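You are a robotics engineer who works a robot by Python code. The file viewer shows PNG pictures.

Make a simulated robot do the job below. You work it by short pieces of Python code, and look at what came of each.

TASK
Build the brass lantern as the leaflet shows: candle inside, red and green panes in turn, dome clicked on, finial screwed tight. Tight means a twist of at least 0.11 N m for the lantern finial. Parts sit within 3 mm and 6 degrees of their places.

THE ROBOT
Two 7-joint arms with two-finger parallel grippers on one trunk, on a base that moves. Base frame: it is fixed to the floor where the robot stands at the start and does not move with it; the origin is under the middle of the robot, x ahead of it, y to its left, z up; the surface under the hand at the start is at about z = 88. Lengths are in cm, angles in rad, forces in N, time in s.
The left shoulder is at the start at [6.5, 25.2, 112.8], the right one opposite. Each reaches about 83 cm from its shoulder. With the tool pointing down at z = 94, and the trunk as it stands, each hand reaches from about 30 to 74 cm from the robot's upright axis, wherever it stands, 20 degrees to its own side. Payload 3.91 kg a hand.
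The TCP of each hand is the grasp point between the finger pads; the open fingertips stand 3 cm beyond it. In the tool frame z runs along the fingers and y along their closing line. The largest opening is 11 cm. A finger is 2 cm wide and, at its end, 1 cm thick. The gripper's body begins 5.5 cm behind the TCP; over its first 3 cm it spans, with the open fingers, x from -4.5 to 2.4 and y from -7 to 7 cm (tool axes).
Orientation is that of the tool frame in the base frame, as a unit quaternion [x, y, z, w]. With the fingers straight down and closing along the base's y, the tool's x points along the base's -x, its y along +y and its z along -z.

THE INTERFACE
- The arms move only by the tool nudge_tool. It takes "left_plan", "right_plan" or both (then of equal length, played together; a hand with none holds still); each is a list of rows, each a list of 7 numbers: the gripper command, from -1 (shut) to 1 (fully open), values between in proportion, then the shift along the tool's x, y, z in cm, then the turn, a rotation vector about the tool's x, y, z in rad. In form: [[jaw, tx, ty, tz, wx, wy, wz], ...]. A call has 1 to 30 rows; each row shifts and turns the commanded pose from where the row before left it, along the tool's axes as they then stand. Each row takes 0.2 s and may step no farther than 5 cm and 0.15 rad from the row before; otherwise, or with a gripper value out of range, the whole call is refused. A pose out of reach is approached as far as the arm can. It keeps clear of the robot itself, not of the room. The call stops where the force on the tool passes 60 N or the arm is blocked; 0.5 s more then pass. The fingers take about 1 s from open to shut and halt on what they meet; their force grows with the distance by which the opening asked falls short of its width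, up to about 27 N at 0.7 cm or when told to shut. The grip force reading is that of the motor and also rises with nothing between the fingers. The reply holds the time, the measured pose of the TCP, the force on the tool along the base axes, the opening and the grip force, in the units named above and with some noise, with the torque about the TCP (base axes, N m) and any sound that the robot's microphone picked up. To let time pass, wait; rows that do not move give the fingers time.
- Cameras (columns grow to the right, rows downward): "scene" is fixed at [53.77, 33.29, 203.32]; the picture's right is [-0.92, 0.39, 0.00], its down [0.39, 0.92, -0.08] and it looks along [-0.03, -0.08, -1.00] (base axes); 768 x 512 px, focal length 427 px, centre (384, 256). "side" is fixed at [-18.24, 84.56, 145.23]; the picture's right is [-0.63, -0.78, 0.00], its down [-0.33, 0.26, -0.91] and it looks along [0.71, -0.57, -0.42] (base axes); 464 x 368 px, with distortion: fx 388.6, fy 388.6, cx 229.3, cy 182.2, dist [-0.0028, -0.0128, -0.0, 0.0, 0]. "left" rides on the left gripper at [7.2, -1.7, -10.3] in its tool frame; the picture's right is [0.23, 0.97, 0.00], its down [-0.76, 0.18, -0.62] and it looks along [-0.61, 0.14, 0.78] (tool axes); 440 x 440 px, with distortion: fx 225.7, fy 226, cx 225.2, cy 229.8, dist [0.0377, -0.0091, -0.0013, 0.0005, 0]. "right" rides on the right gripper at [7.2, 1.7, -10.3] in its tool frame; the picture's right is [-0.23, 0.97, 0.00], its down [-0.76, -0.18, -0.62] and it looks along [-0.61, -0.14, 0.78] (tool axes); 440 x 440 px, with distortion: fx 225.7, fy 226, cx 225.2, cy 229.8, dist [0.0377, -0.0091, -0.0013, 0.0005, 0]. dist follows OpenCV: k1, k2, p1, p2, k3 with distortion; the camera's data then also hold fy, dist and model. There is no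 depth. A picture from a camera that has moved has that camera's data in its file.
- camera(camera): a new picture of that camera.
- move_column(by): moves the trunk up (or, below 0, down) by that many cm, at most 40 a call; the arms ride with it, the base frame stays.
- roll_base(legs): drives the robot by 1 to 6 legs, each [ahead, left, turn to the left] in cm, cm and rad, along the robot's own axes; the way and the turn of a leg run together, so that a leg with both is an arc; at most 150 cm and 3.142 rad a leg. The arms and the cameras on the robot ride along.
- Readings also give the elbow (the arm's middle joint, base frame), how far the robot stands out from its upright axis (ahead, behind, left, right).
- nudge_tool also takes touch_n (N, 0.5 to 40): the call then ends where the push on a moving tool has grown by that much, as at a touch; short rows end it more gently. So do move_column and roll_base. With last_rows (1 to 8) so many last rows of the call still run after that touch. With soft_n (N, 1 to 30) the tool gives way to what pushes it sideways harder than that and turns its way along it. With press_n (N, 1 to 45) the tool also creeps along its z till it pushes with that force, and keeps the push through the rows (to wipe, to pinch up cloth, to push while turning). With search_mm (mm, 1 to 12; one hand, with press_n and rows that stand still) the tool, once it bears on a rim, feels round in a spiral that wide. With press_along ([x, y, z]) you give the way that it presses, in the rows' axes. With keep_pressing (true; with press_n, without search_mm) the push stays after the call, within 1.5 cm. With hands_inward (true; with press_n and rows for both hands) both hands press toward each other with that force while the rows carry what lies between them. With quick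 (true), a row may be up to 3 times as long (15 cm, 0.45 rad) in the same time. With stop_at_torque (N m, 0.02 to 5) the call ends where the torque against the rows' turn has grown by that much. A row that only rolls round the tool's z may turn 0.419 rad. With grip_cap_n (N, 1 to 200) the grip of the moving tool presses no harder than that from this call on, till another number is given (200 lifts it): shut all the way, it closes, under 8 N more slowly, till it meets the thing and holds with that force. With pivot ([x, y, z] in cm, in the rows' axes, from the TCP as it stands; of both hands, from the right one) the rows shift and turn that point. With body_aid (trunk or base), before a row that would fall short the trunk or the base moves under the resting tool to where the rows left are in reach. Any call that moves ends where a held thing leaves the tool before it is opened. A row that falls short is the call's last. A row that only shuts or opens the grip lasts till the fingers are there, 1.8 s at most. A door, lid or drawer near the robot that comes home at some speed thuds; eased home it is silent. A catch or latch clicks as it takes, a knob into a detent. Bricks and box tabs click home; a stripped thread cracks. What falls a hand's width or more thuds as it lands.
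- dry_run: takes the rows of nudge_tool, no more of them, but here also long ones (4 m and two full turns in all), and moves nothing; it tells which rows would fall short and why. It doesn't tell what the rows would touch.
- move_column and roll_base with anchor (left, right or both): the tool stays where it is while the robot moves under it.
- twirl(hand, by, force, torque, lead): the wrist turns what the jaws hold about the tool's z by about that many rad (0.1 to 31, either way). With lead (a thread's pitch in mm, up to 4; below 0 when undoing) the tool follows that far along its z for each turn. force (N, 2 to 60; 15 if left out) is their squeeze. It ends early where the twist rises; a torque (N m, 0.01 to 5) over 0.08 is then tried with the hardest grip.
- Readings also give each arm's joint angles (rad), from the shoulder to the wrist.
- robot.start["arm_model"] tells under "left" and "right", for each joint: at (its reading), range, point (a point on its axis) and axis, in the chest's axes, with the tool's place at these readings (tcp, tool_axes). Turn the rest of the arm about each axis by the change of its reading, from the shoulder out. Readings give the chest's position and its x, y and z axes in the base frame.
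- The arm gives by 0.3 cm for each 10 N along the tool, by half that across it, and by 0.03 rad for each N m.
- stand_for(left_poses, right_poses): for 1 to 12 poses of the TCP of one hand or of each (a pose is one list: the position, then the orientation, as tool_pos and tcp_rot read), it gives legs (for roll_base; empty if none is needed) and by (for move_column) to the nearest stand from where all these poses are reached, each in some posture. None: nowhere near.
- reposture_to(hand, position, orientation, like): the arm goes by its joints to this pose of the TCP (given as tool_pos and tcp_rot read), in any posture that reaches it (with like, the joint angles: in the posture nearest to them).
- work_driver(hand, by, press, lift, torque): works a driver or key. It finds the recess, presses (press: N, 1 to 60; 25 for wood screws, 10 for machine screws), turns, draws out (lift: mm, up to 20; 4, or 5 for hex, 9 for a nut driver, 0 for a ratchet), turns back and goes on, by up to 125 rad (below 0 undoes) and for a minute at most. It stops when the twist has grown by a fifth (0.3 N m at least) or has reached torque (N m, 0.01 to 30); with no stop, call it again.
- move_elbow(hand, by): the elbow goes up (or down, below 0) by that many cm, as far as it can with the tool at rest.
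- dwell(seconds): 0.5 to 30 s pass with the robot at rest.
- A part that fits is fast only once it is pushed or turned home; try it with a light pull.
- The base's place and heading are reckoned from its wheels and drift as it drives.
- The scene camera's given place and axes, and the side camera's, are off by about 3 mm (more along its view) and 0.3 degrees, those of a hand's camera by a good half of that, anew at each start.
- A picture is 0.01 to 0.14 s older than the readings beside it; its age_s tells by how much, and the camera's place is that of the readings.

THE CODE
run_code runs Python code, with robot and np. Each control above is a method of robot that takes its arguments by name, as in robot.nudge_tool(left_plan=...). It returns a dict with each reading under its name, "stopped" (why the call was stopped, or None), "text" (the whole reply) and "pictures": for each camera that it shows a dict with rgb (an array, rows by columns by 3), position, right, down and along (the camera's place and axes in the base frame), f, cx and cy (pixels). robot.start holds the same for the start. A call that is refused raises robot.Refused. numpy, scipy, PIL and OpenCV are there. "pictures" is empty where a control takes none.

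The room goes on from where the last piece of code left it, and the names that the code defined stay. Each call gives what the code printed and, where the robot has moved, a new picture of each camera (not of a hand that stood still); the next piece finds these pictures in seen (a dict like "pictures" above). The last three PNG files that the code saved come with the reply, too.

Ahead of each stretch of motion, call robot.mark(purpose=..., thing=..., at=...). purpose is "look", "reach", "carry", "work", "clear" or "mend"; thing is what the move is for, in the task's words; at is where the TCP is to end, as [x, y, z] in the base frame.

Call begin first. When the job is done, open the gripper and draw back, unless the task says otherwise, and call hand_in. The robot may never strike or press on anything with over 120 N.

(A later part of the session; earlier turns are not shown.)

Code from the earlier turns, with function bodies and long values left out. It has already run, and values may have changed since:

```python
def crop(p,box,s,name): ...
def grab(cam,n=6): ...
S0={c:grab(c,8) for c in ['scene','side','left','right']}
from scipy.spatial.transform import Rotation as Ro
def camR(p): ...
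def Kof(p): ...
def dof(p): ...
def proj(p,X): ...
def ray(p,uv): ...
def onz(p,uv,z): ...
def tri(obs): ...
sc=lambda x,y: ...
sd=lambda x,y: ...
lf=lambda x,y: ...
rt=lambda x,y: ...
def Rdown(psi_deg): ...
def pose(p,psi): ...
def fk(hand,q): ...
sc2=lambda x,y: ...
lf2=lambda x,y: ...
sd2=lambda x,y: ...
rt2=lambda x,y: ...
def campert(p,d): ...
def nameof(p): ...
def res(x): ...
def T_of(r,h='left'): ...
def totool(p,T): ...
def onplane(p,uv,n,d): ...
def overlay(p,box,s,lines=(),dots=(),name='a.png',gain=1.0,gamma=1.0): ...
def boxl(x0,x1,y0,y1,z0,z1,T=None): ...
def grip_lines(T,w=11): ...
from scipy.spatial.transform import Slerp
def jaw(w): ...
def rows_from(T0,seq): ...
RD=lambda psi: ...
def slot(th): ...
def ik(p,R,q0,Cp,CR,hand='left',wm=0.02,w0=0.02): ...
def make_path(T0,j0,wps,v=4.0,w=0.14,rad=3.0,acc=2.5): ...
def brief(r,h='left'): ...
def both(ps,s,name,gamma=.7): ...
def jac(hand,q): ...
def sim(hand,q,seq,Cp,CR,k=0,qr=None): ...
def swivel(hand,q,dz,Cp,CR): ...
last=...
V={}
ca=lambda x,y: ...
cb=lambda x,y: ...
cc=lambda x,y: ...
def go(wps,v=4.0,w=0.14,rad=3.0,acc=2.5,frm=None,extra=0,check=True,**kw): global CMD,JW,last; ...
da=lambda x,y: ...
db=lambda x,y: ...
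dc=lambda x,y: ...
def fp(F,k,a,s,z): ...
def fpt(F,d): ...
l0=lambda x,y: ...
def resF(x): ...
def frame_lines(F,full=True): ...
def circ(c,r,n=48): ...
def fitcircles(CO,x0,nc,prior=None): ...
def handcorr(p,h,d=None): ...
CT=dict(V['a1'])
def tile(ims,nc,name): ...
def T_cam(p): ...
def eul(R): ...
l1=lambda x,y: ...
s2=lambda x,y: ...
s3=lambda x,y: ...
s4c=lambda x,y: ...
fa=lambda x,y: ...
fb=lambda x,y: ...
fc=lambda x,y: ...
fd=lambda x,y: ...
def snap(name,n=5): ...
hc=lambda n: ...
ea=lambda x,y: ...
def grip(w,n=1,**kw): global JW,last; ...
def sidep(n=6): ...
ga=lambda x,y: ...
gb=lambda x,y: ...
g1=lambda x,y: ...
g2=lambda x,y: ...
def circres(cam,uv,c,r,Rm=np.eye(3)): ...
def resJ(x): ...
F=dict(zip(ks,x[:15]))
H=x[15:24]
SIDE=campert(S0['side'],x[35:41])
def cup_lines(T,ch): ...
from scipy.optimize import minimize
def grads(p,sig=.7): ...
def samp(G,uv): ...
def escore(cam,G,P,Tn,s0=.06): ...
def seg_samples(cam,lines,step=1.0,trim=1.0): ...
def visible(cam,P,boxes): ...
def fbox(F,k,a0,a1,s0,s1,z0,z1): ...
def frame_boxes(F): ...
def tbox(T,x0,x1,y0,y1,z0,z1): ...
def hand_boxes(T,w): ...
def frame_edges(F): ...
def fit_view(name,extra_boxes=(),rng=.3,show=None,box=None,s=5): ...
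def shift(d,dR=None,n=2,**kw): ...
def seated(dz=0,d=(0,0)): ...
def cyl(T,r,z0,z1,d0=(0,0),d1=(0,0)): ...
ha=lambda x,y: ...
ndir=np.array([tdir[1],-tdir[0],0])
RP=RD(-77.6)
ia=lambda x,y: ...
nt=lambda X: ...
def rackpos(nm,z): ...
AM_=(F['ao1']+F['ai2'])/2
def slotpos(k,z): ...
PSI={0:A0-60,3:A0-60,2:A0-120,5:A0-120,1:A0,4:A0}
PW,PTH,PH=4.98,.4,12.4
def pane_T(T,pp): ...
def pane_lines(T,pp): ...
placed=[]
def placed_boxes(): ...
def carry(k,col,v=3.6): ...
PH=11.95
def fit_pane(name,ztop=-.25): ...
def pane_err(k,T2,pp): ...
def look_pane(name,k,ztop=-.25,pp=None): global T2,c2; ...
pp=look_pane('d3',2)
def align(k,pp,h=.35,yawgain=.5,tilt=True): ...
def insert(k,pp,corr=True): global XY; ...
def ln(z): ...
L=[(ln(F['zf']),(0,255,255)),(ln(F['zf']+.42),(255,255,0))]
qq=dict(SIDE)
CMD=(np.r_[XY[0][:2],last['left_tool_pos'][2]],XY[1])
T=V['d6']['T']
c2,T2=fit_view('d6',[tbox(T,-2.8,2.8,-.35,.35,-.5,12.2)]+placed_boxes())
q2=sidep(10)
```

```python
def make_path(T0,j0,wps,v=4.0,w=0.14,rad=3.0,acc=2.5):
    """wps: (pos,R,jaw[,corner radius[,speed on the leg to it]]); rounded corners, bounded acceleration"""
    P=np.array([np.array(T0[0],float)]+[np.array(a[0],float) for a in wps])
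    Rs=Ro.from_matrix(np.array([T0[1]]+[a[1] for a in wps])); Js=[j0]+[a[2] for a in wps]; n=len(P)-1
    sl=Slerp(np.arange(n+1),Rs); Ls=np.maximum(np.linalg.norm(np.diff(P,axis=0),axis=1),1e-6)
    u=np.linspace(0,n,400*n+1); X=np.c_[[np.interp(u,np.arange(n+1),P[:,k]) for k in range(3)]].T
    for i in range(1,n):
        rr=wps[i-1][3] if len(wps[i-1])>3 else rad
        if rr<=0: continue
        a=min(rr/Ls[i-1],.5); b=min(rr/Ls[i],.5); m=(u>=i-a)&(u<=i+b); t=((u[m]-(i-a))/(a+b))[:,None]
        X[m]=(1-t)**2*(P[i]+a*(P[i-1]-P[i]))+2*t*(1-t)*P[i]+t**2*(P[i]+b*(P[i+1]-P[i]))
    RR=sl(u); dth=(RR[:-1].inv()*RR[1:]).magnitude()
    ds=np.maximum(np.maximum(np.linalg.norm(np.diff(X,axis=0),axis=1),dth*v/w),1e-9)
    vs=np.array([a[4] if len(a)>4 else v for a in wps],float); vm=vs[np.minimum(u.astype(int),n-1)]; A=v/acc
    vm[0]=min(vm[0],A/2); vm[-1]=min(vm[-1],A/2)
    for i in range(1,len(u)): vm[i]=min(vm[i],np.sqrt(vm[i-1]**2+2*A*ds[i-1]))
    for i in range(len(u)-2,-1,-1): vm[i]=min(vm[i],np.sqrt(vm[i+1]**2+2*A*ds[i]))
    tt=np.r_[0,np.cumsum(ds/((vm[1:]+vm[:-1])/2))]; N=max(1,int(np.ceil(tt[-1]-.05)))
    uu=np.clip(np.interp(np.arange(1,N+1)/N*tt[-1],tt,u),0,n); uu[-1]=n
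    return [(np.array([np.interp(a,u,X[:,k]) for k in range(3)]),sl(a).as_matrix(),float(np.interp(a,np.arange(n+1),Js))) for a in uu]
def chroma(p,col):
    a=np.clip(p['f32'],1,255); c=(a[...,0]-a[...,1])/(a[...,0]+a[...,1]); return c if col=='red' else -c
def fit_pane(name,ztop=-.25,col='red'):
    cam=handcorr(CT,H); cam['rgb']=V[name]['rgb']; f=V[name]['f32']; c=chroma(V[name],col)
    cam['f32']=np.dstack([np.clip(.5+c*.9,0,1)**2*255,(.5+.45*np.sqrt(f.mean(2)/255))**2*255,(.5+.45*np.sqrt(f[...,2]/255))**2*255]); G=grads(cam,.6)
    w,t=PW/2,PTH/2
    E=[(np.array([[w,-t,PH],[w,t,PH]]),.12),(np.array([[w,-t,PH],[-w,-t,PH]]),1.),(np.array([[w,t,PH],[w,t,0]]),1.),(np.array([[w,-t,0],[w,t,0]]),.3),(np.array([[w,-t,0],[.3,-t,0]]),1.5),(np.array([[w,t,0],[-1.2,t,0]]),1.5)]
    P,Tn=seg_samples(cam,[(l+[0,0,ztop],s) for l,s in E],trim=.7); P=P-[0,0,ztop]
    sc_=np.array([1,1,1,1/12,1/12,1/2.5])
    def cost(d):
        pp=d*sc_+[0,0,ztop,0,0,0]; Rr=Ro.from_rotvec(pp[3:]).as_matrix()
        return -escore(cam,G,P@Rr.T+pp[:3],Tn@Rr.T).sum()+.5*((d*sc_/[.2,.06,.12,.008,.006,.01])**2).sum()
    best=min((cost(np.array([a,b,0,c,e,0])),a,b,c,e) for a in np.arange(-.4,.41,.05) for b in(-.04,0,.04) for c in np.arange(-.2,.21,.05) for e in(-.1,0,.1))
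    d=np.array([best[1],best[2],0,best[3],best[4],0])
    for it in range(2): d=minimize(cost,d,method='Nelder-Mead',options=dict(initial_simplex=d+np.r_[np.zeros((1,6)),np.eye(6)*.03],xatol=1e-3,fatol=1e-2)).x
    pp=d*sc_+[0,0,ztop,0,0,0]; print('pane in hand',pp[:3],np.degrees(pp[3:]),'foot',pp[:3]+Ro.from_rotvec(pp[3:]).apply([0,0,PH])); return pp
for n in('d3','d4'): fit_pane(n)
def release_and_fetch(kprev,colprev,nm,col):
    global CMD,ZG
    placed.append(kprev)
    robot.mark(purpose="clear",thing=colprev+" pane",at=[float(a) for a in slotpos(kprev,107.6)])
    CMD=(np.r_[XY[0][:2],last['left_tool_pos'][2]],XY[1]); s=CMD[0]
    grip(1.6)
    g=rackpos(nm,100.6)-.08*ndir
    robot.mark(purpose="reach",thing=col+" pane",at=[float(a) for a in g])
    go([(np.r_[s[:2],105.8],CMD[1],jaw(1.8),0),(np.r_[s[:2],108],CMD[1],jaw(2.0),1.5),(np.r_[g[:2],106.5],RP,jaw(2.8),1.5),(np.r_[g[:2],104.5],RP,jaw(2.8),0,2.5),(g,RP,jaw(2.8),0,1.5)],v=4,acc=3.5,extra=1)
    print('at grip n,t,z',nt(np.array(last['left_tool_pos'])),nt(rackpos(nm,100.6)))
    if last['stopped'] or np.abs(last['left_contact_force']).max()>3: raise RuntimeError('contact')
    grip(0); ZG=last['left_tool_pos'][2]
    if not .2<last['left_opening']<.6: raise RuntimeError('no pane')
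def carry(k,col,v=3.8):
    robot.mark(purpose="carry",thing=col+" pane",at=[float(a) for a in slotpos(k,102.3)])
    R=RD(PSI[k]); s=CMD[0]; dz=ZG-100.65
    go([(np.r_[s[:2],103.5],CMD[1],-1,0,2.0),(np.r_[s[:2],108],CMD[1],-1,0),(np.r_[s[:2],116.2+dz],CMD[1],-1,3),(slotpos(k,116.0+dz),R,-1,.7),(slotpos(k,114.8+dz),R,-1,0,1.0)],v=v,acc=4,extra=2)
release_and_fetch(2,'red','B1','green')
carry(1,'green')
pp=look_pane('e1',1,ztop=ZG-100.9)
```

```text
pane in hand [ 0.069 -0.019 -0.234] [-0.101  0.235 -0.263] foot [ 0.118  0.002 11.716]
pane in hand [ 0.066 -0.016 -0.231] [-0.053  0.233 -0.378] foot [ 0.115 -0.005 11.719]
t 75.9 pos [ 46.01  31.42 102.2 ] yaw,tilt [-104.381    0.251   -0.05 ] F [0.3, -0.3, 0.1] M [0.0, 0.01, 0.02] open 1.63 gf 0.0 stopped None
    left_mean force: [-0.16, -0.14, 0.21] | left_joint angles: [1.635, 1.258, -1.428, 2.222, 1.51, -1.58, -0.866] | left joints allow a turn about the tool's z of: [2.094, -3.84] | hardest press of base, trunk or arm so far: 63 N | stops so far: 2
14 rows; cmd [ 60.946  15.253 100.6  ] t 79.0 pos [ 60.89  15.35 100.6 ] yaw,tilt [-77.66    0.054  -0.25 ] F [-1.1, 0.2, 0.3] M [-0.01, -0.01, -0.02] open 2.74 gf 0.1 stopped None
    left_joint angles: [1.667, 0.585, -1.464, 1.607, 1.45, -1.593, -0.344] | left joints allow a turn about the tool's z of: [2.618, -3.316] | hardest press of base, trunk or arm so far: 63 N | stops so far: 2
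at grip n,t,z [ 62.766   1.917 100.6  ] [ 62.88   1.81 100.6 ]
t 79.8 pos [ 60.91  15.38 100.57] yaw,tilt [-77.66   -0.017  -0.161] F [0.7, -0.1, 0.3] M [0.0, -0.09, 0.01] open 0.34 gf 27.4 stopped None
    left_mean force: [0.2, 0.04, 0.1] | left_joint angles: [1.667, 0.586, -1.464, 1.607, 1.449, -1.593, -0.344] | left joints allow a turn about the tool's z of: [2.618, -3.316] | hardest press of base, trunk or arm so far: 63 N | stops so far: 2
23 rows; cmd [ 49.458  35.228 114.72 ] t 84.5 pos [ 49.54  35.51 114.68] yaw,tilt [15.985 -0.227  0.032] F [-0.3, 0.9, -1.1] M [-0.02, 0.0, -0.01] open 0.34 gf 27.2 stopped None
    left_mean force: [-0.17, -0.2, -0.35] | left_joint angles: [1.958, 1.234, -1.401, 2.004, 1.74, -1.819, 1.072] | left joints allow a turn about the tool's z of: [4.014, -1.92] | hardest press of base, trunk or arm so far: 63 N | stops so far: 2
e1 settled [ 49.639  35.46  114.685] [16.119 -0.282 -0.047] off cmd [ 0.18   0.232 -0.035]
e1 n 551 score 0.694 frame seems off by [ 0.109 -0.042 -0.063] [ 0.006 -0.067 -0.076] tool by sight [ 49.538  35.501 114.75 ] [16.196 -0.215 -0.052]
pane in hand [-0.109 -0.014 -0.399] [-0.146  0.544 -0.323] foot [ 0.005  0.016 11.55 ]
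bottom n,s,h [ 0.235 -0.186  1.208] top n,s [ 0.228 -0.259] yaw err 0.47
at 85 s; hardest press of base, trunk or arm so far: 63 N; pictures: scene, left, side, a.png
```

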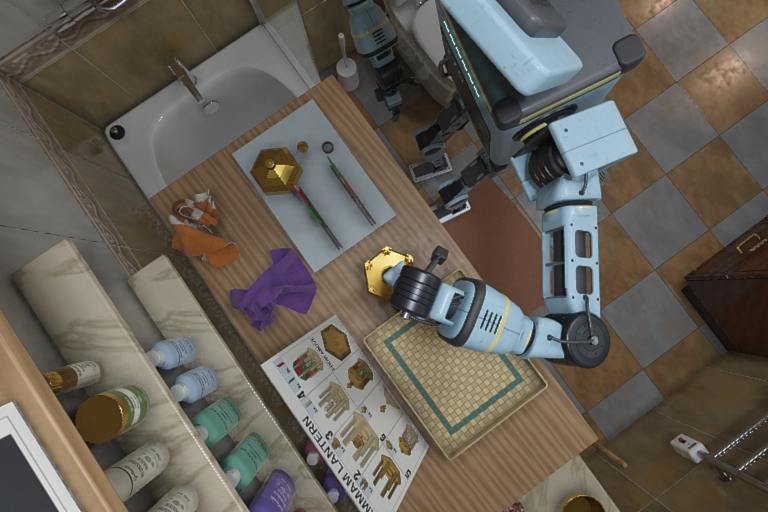

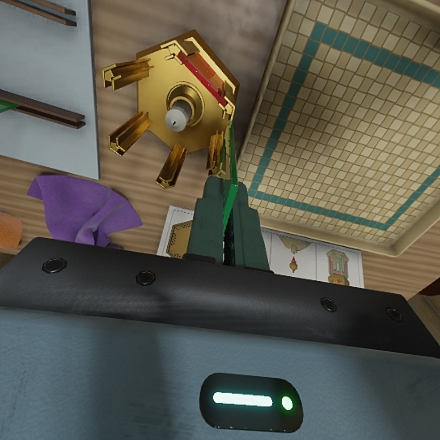

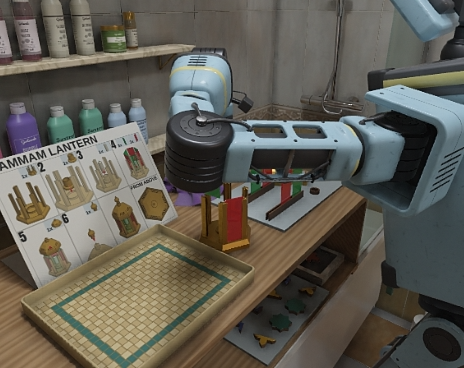

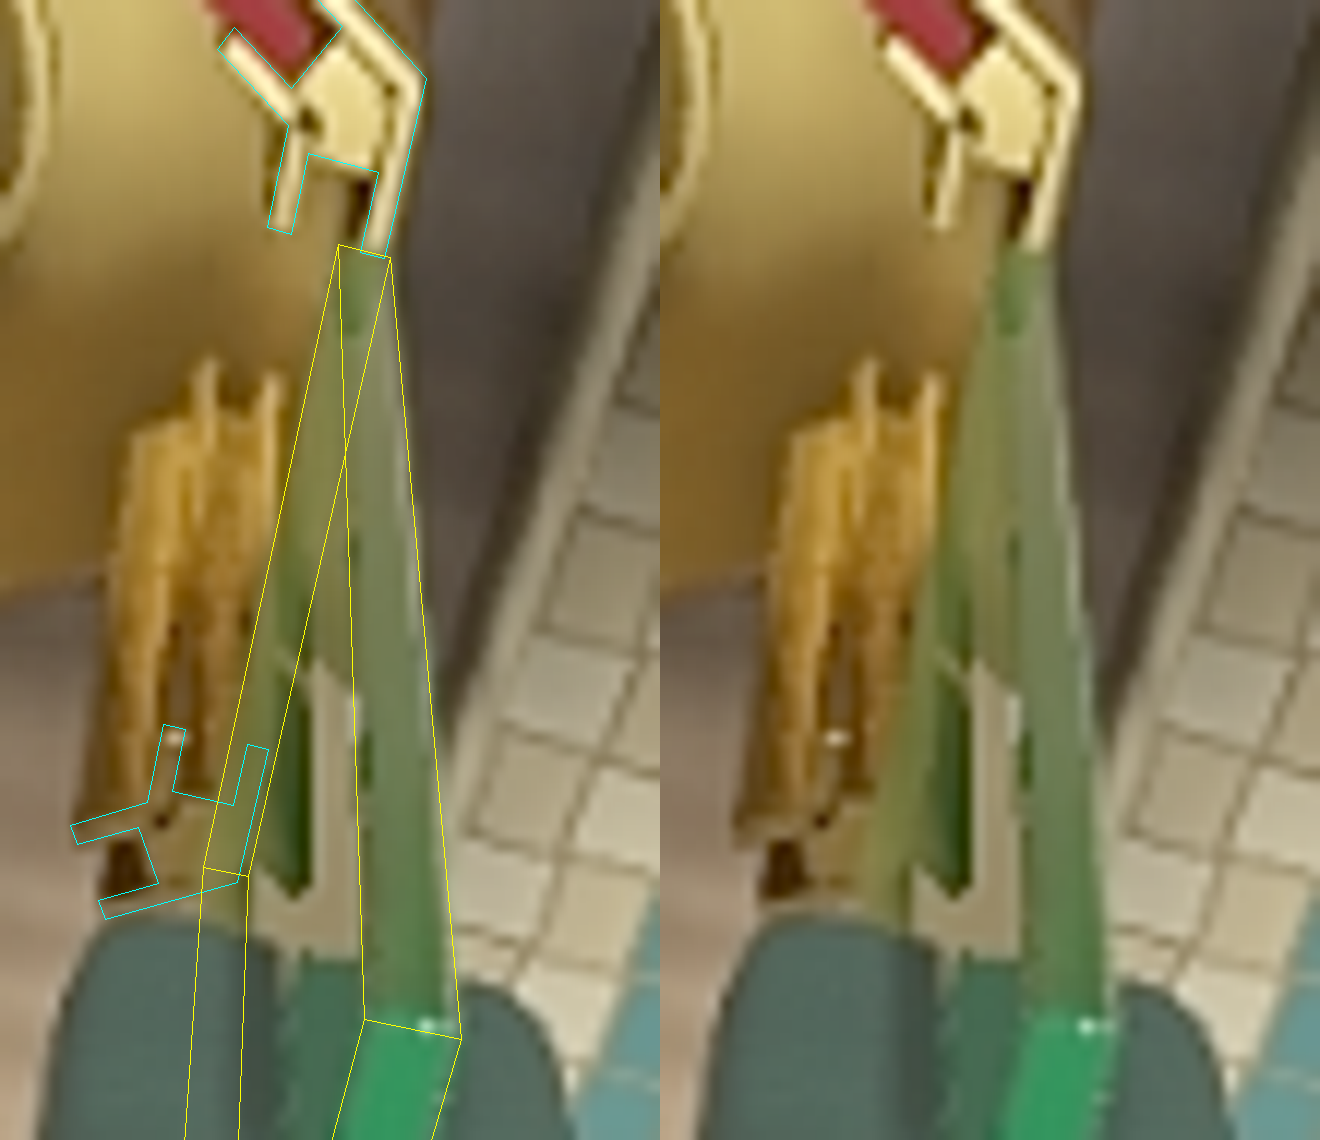

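```python
def insert(k,pp):
    global XY
    d,_=align(k,pp,tilt=False,yawgain=0); d[2]=0
    p0=CMD[0]+d; R=CMD[1]; zf=CMD[0][2]-(T2[0][2]-(F['zf']-.06+PH+pp[2]))
    XY=(p0.copy(),R)
    go([(p0+[0,0,-.15],R,-1,0),(np.r_[p0[:2],zf+.5],R,-1,0),(np.r_[p0[:2],zf-.45],R,-1,0,.2)],v=.5,acc=3,touch_n=5)
def check_in(name,k,pp):
    global c2,T2
    p=snap(name); T=V[name]['T']; c2,T2=fit_view(name,[tbox(T,-2.8,2.8,-.35,.35,-.5,12.2)]+placed_boxes(),show='b.png',s=3); b,_=pane_err(k,T2,pp); return b[2]-F['zf']
def align_insert(tag,k,pp):
    d,dR=align(k,pp,tilt=.6)
    shift(d,dR,n=2,v=.6,acc=1)
    look_pane(tag+'2',k,pp=pp)
    d,_=align(k,pp,tilt=0,yawgain=0)
    if np.linalg.norm(d[:2])>.16: print('not inserted'); return
    insert(k,pp); print('gap to floor',check_in(tag+'3',k,pp))
align_insert('e',1,pp)
```

```text
shift [-0.156 -0.284 -0.859] turn [ 0.039 -0.209 -0.234]
3 rows; cmd [ 49.302  34.943 113.861] t 85.4 pos [ 49.45  35.12 113.94] yaw,tilt [15.985 -0.227  0.032] F [0.1, 0.2, -1.7] M [0.0, -0.01, -0.01] open 0.34 gf 27.0 stopped None
    left_joint angles: [1.943, 1.236, -1.407, 2.018, 1.728, -1.801, 1.082] | left joints allow a turn about the tool's z of: [4.014, -1.92] | hardest press of base, trunk or arm so far: 63 N | stops so far: 2
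e2 settled [ 49.635  35.101 113.864] [16.182 -0.284 -0.08 ] off cmd [0.332 0.158 0.002]
e2 n 542 score 0.688 frame seems off by [ 0.181 -0.053 -0.061] [ 0.025 -0.042  0.009] tool by sight [ 49.464  35.159 113.924] [16.173 -0.242 -0.104]
bottom n,s,h [-0.085 -0.022  0.383] top n,s [-0.08  -0.093] yaw err 0.45
shift [-0.045  0.075 -0.033] turn [ 0. -0. -0.]
shift [-0.045  0.075 -0.033] turn [ 0. -0. -0.]
30 rows; cmd [ 49.258  35.019 101.561] t 91.6 pos [ 49.62  35.19 102.15] yaw,tilt [15.985 -0.227  0.032] F [0.5, 0.0, 0.1] M [0.01, -0.09, 0.04] open 0.34 gf 27.0 stopped stopped in row 28 (left hand): the force on the tool changed by as much as was asked; the commanded pose now lies on the row's line, as far along as the tool got
    left_joint angles: [1.731, 1.271, -1.538, 2.065, 1.522, -1.536, 1.072] | left joints allow a turn about the tool's z of: [4.014, -1.92] | hardest press of base, trunk or arm so far: 63 N | stops so far: 2 | stopped in row 28 (left hand): the force on the tool changed by as much as was asked; the commanded pose now lies on the row's line, as far along as the tool got
e3 settled [ 49.432  35.065 102.149] [15.986 -0.425 -0.098] off cmd [-0.188 -0.125 -0.001]
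e3 n 823 score 0.688 frame seems off by [ 0.043 -0.15   0.007] [-0.037 -0.065 -0.049] tool by sight [ 49.385  35.214 102.147] [16.035 -0.36  -0.061]
bottom n,s,h [ -0.008   0.013 -11.395] top n,s [-0.005 -0.032] yaw err 0.31
gap to floor 0.013825044059245784
at 92 s; hardest press of base, trunk or arm so far: 63 N; pictures: scene, left, side, a.png, b.png
```

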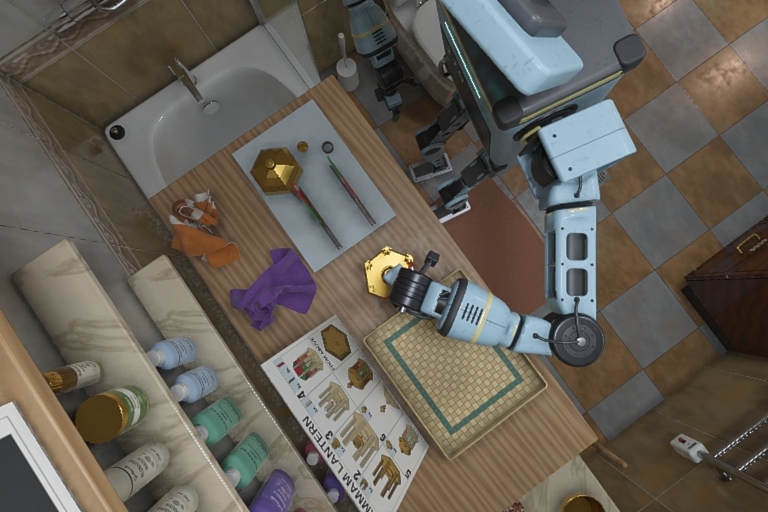

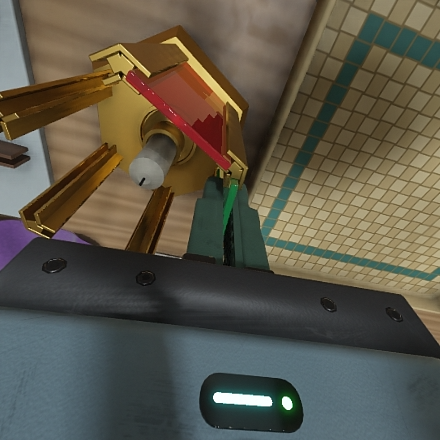

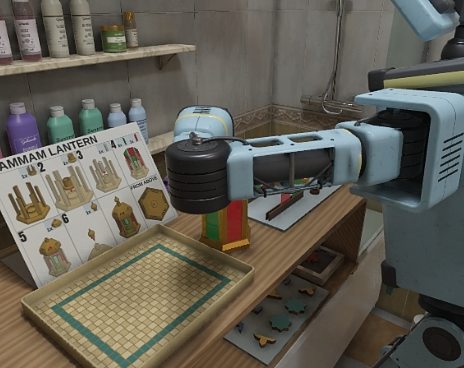

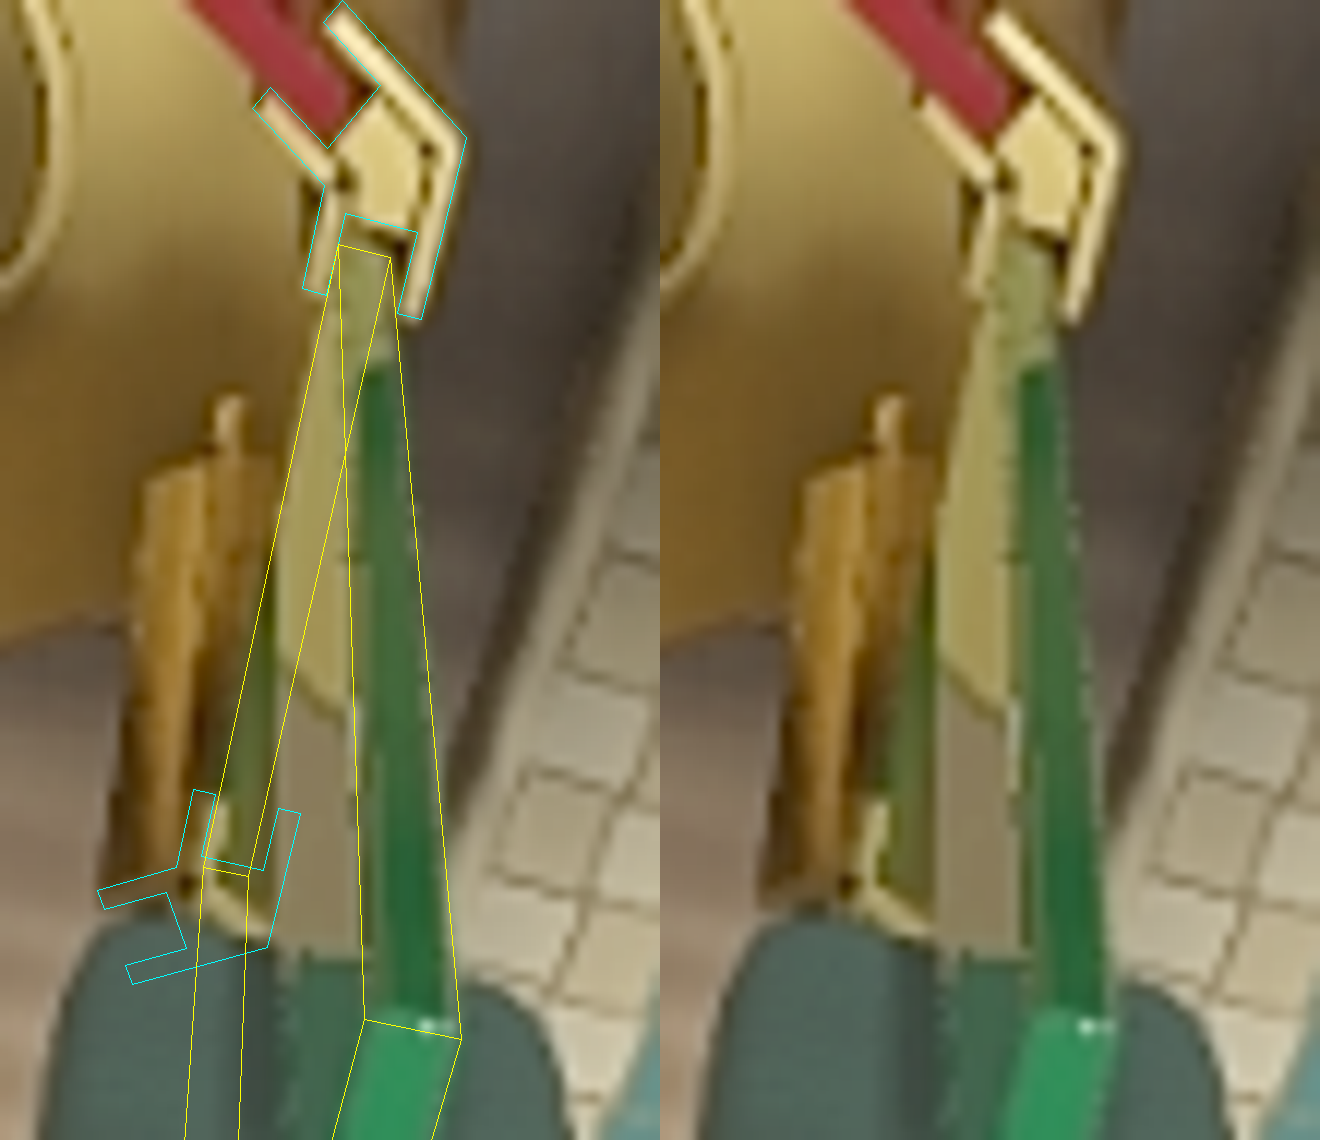

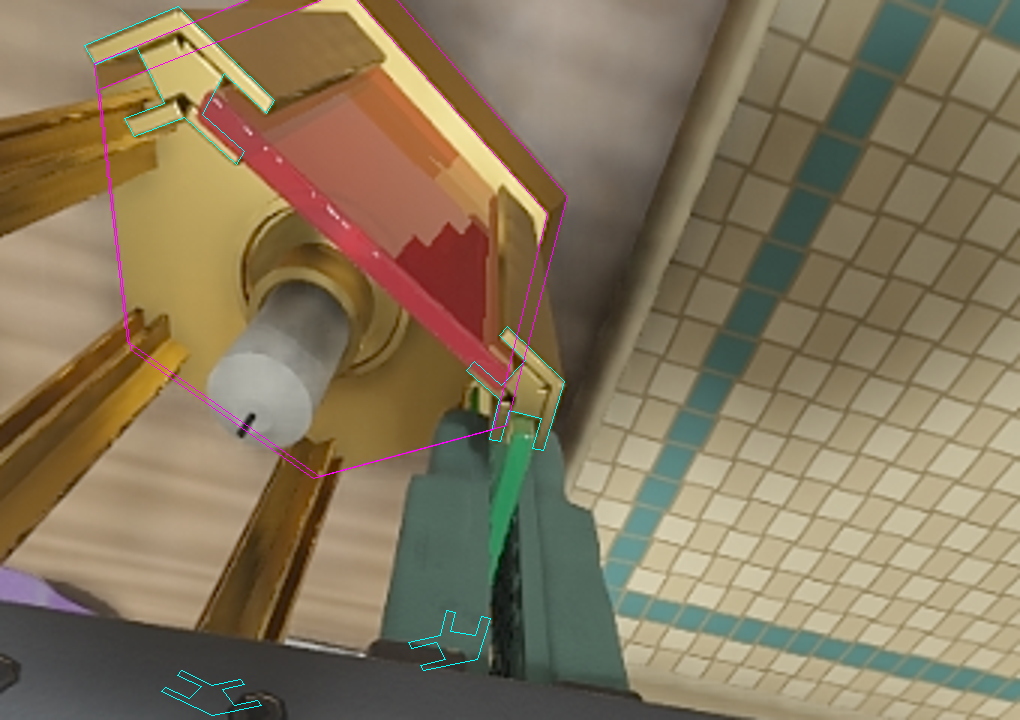

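```python
release_and_fetch(1,'green','A2','red')
carry(0,'red')
pp=look_pane('f1',0,ztop=ZG-100.9)
```

```text
t 92.4 pos [ 49.39  35.04 102.24] yaw,tilt [15.985 -0.227  0.032] F [0.2, 0.8, 0.9] M [-0.01, 0.01, 0.02] open 1.64 gf 0.1 stopped None
    left_mean force: [0.31, -0.01, -0.24] | left_joint angles: [1.731, 1.272, -1.538, 2.07, 1.522, -1.536, 1.075] | left joints allow a turn about the tool's z of: [4.014, -1.92] | hardest press of base, trunk or arm so far: 63 N | stops so far: 2
20 rows; cmd [ 51.562   6.432 100.6  ] t 96.6 pos [ 51.84   6.64 100.68] yaw,tilt [-77.66    0.089   0.072] F [0.3, 0.2, 0.7] M [-0.02, -0.02, -0.01] open 2.64 gf 0.1 stopped None
    left_joint angles: [1.721, 0.471, -1.564, 1.881, 1.478, -1.564, 0.052] | left joints allow a turn about the tool's z of: [2.967, -2.967] | hardest press of base, trunk or arm so far: 63 N | stops so far: 2
at grip n,t,z [ 52.057  -4.647 100.68 ] [ 51.82  -4.79 100.6 ]
t 97.1 pos [ 51.83   6.64 100.68] yaw,tilt [-77.66   0.    -0.  ] F [0.0, -0.6, 0.1] M [-0.01, -0.01, -0.02] open 0.35 gf 26.5 stopped None
    left_mean force: [-0.46, -0.01, 0.16] | left_joint angles: [1.721, 0.471, -1.564, 1.881, 1.478, -1.564, 0.052] | left joints allow a turn about the tool's z of: [2.967, -2.967] | hardest press of base, trunk or arm so far: 63 N | stops so far: 2
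18 rows; cmd [ 54.52  33.97 114.83] t 100.8 pos [ 54.46  34.12 114.96] yaw,tilt [-44.049   0.192  -0.169] F [0.2, -0.4, -0.9] M [-0.02, 0.01, -0.02] open 0.32 gf 27.1 stopped None
    left_mean force: [0.12, 0.06, -0.99] | left_joint angles: [1.916, 1.089, -1.374, 1.822, 1.693, -1.831, -0.017] | left joints allow a turn about the tool's z of: [2.967, -2.967] | hardest press of base, trunk or arm so far: 63 N | stops so far: 2
f1 settled [ 54.522  33.978 114.924] [-43.987  -0.015  -0.235] off cmd [0.002 0.008 0.094]
f1 n 507 score 0.712 frame seems off by [ 0.103 -0.045 -0.044] [-0.012  0.021  0.004] tool by sight [ 54.414  34.021 114.97 ] [-43.991  -0.036  -0.223]
pane in hand [-0.101  0.021 -0.255] [ 0.058 -0.006 -0.636] foot [-0.103  0.009 11.695]
bottom n,s,h [-0.056 -0.028  1.284] top n,s [-0.016  0.011] yaw err 0.6
at 101 s; hardest press of base, trunk or arm so far: 63 N; pictures: scene, left, side, a.png
```

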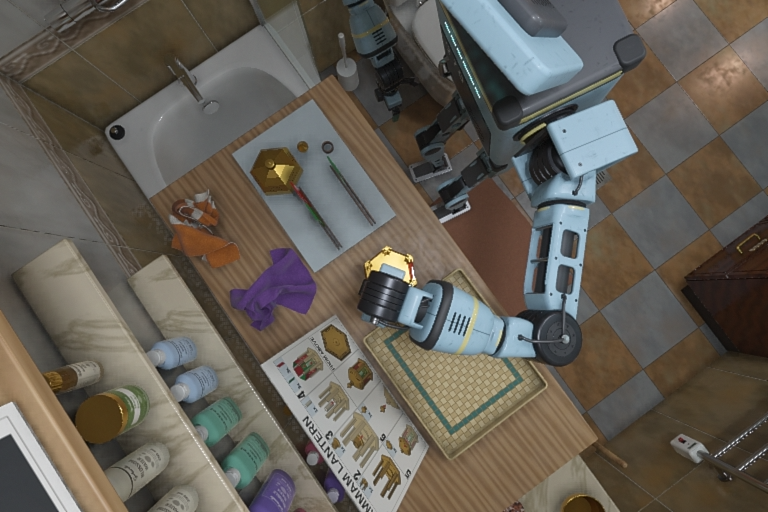

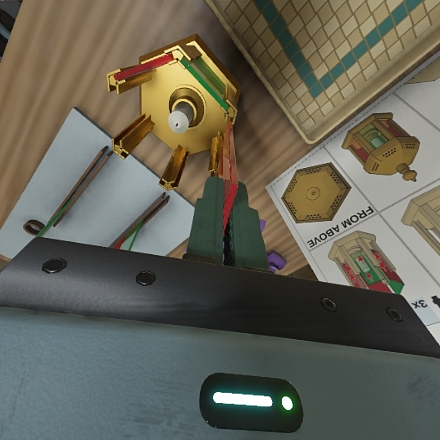

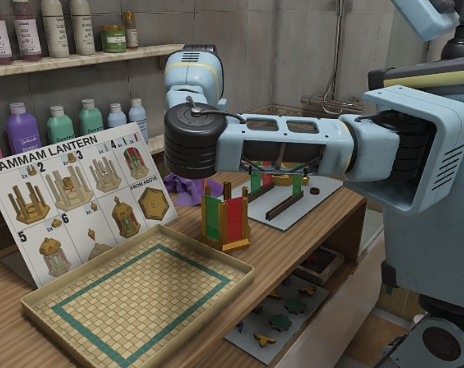

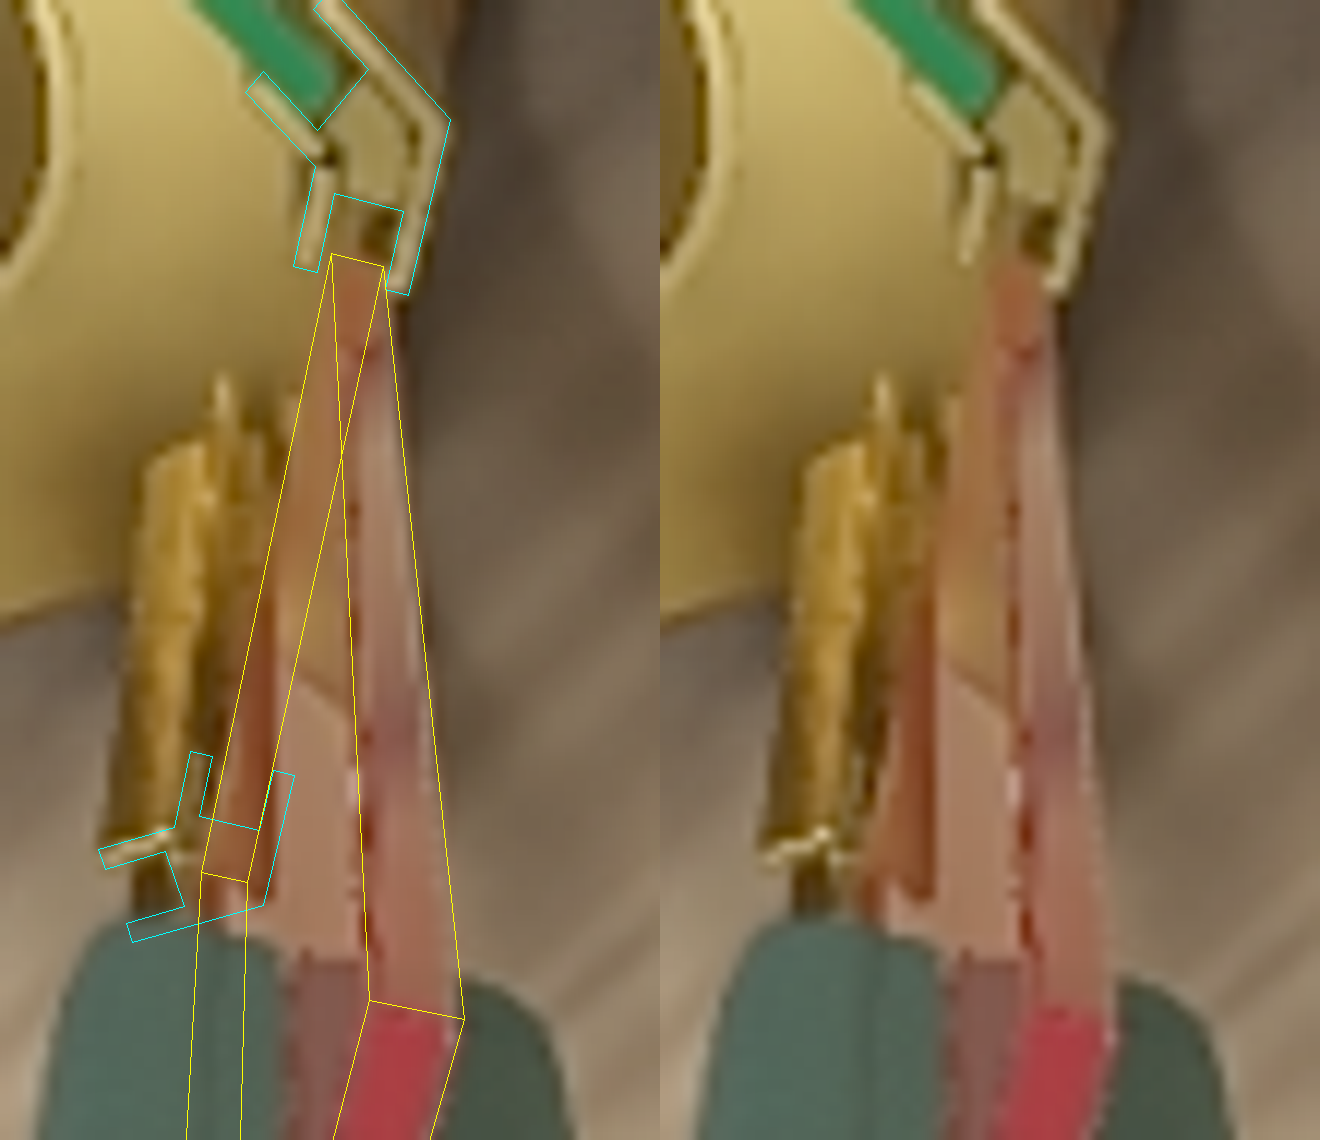

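```python
align_insert('f',0,pp)
```

```text
shift [ 0.019  0.027 -0.933] turn [ 0.161 -0.    -0.298]
3 rows; cmd [ 54.539  33.998 113.897] t 101.5 pos [ 54.63  34.17 113.86] yaw,tilt [-44.05    0.086  -0.212] F [-0.3, 0.9, 0.1] M [0.03, 0.01, 0.0] open 0.32 gf 26.7 stopped None
    left_joint angles: [1.895, 1.096, -1.379, 1.829, 1.679, -1.812, -0.021] | left joints allow a turn about the tool's z of: [2.967, -2.967] | hardest press of base, trunk or arm so far: 63 N | stops so far: 2
f2 settled [ 54.386  34.149 113.945] [-44.029   0.113  -0.312] off cmd [-0.153  0.152  0.048]
f2 n 518 score 0.708 frame seems off by [-0.133  0.006  0.024] [-0.055  0.048  0.115] tool by sight [ 54.517  34.125 113.927] [-44.144   0.066  -0.257]
bottom n,s,h [ 0.071 -0.02   0.241] top n,s [0.131 0.009] yaw err 0.44
shift [-0.063 -0.037  0.109] turn [ 0. -0. -0.]
shift [-0.063 -0.037  0.109] turn [ 0. -0. -0.]
29 rows; cmd [ 54.475  33.96  101.737] t 107.8 pos [ 54.55  34.   102.26] yaw,tilt [-44.049   0.192  -0.169] F [0.8, 0.1, -1.2] M [0.0, 0.06, -0.06] open 0.32 gf 26.7 stopped stopped in row 29 (left hand): the force on the tool changed by as much as was asked; the commanded pose now lies on the row's line, as far along as the tool got
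    left_joint angles: [1.695, 1.124, -1.477, 1.871, 1.518, -1.569, -0.028] | left joints allow a turn about the tool's z of: [2.967, -2.967] | hardest press of base, trunk or arm so far: 63 N | stops so far: 2 | stopped in row 29 (left hand): the force on the tool changed by as much as was asked; the commanded pose now lies on the row's line, as far along as the tool got
f3 settled [ 54.657  34.121 102.225] [-43.968   0.187  -0.283] off cmd [ 0.107  0.121 -0.035]
f3 n 762 score 0.671 frame seems off by [0.146 0.013 0.016] [0.046 0.095 0.12 ] tool by sight [ 54.519  34.101 102.211] [-44.088   0.093  -0.329]
bottom n,s,h [  0.041  -0.044 -11.474] top n,s [ 0.116 -0.009] yaw err 0.5
gap to floor -0.06603558431307022
at 108 s; hardest press of base, trunk or arm so far: 63 N; pictures: scene, left, side, a.png, b.png
```

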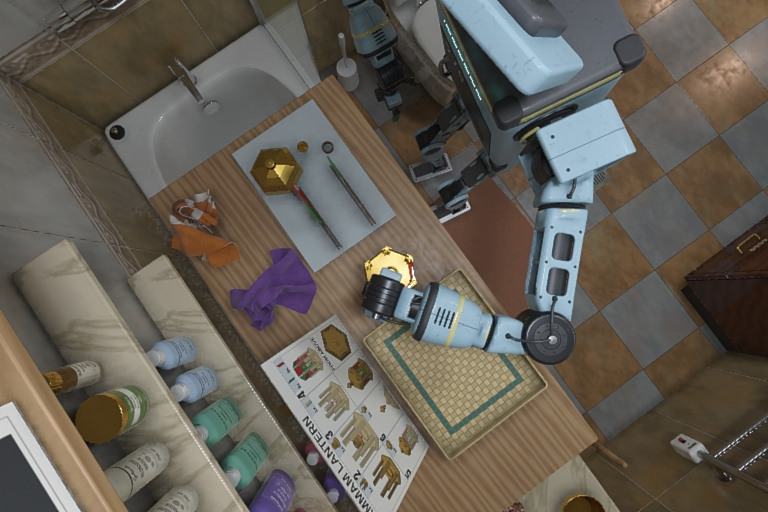

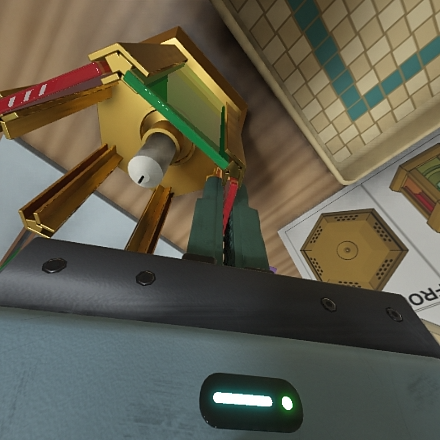

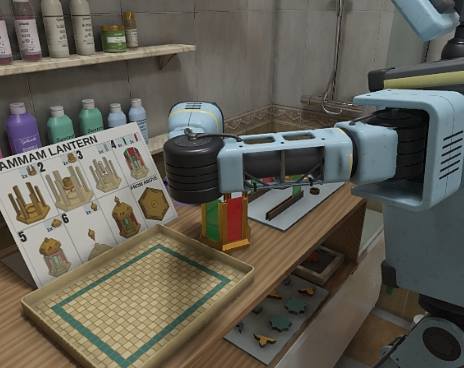

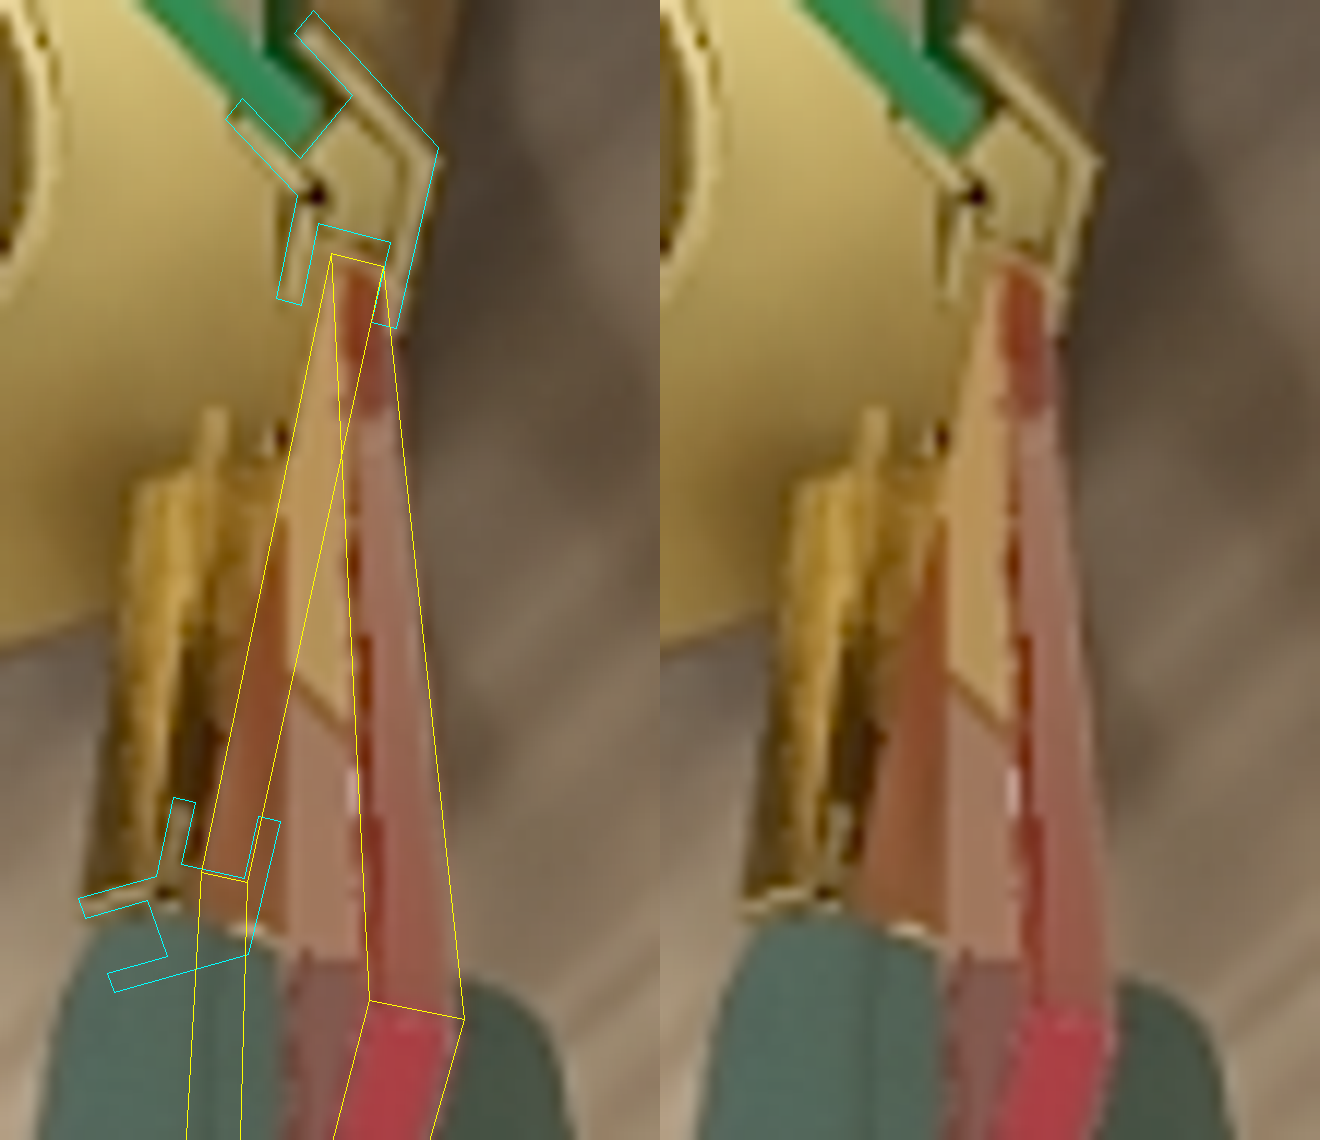

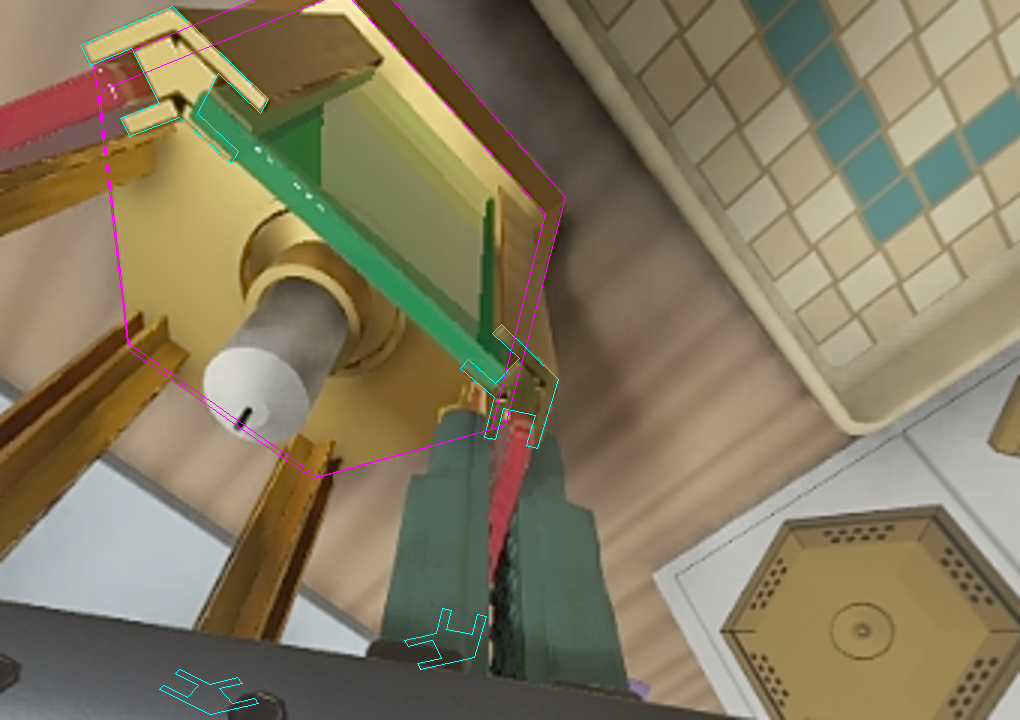

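```python
release_and_fetch(0,'red','B2','green')
carry(5,'green')
pp=look_pane('g1',5,ztop=ZG-100.9)
```

```text
t 108.4 pos [ 54.4   34.22 102.19] yaw,tilt [-44.049   0.192  -0.169] F [-0.3, 0.0, 0.5] M [-0.03, 0.0, -0.01] open 1.65 gf 0.1 stopped None
    left_mean force: [-0.19, -0.13, -0.33] | left_joint angles: [1.693, 1.127, -1.477, 1.874, 1.518, -1.569, -0.026] | left joints allow a turn about the tool's z of: [2.967, -2.967] | hardest press of base, trunk or arm so far: 63 N | stops so far: 2
15 rows; cmd [ 62.364   8.807 100.6  ] t 111.6 pos [ 62.48   8.82 100.42] yaw,tilt [-77.66   0.    -0.  ] F [-0.2, 0.4, -0.2] M [-0.02, 0.0, 0.0] open 2.64 gf 0.0 stopped None
    left_joint angles: [1.709, 0.394, -1.522, 1.456, 1.471, -1.567, -0.3] | left joints allow a turn about the tool's z of: [2.618, -3.316] | hardest press of base, trunk or arm so far: 63 N | stops so far: 2
at grip n,t,z [ 62.916  -4.802 100.42 ] [ 62.88  -4.79 100.6 ]
t 112.6 pos [ 62.49   8.81 100.43] yaw,tilt [-77.66   -0.072   0.089] F [1.2, 0.3, -0.2] M [0.01, -0.01, -0.01] open 0.31 gf 27.3 stopped None
    left_mean force: [0.36, 0.06, -0.07] | left_joint angles: [1.709, 0.394, -1.522, 1.456, 1.47, -1.567, -0.298] | left joints allow a turn about the tool's z of: [2.618, -3.316] | hardest press of base, trunk or arm so far: 63 N | stops so far: 2
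16 rows; cmd [ 55.962  28.958 114.58 ] t 115.9 pos [ 56.    29.18 114.6 ] yaw,tilt [-103.718   -0.071   -0.09 ] F [0.8, -0.3, -0.8] M [-0.02, 0.05, 0.02] open 0.31 gf 26.5 stopped None
    left_mean force: [-0.11, -0.46, -0.32] | left_joint angles: [1.922, 0.965, -1.403, 1.799, 1.693, -1.801, -0.958] | left joints allow a turn about the tool's z of: [1.92, -4.014] | hardest press of base, trunk or arm so far: 63 N | stops so far: 2
g1 settled [ 55.912  29.13  114.561] [-103.691    0.005   -0.187] off cmd [-0.05   0.172 -0.019]
g1 n 472 score 0.702 frame seems off by [-0.027  0.082 -0.022] [ 0.036 -0.075  0.115] tool by sight [ 55.953  29.046 114.576] [-103.807    0.081   -0.223]
pane in hand [ 0.053 -0.021 -0.427] [-0.132  0.08  -0.413] foot [ 0.07   0.007 11.522]
bottom n,s,h [-0.028  0.105  1.063] top n,s [-0.051  0.137] yaw err 0.56
at 116 s; hardest press of base, trunk or arm so far: 63 N; pictures: scene, left, side, a.png
```

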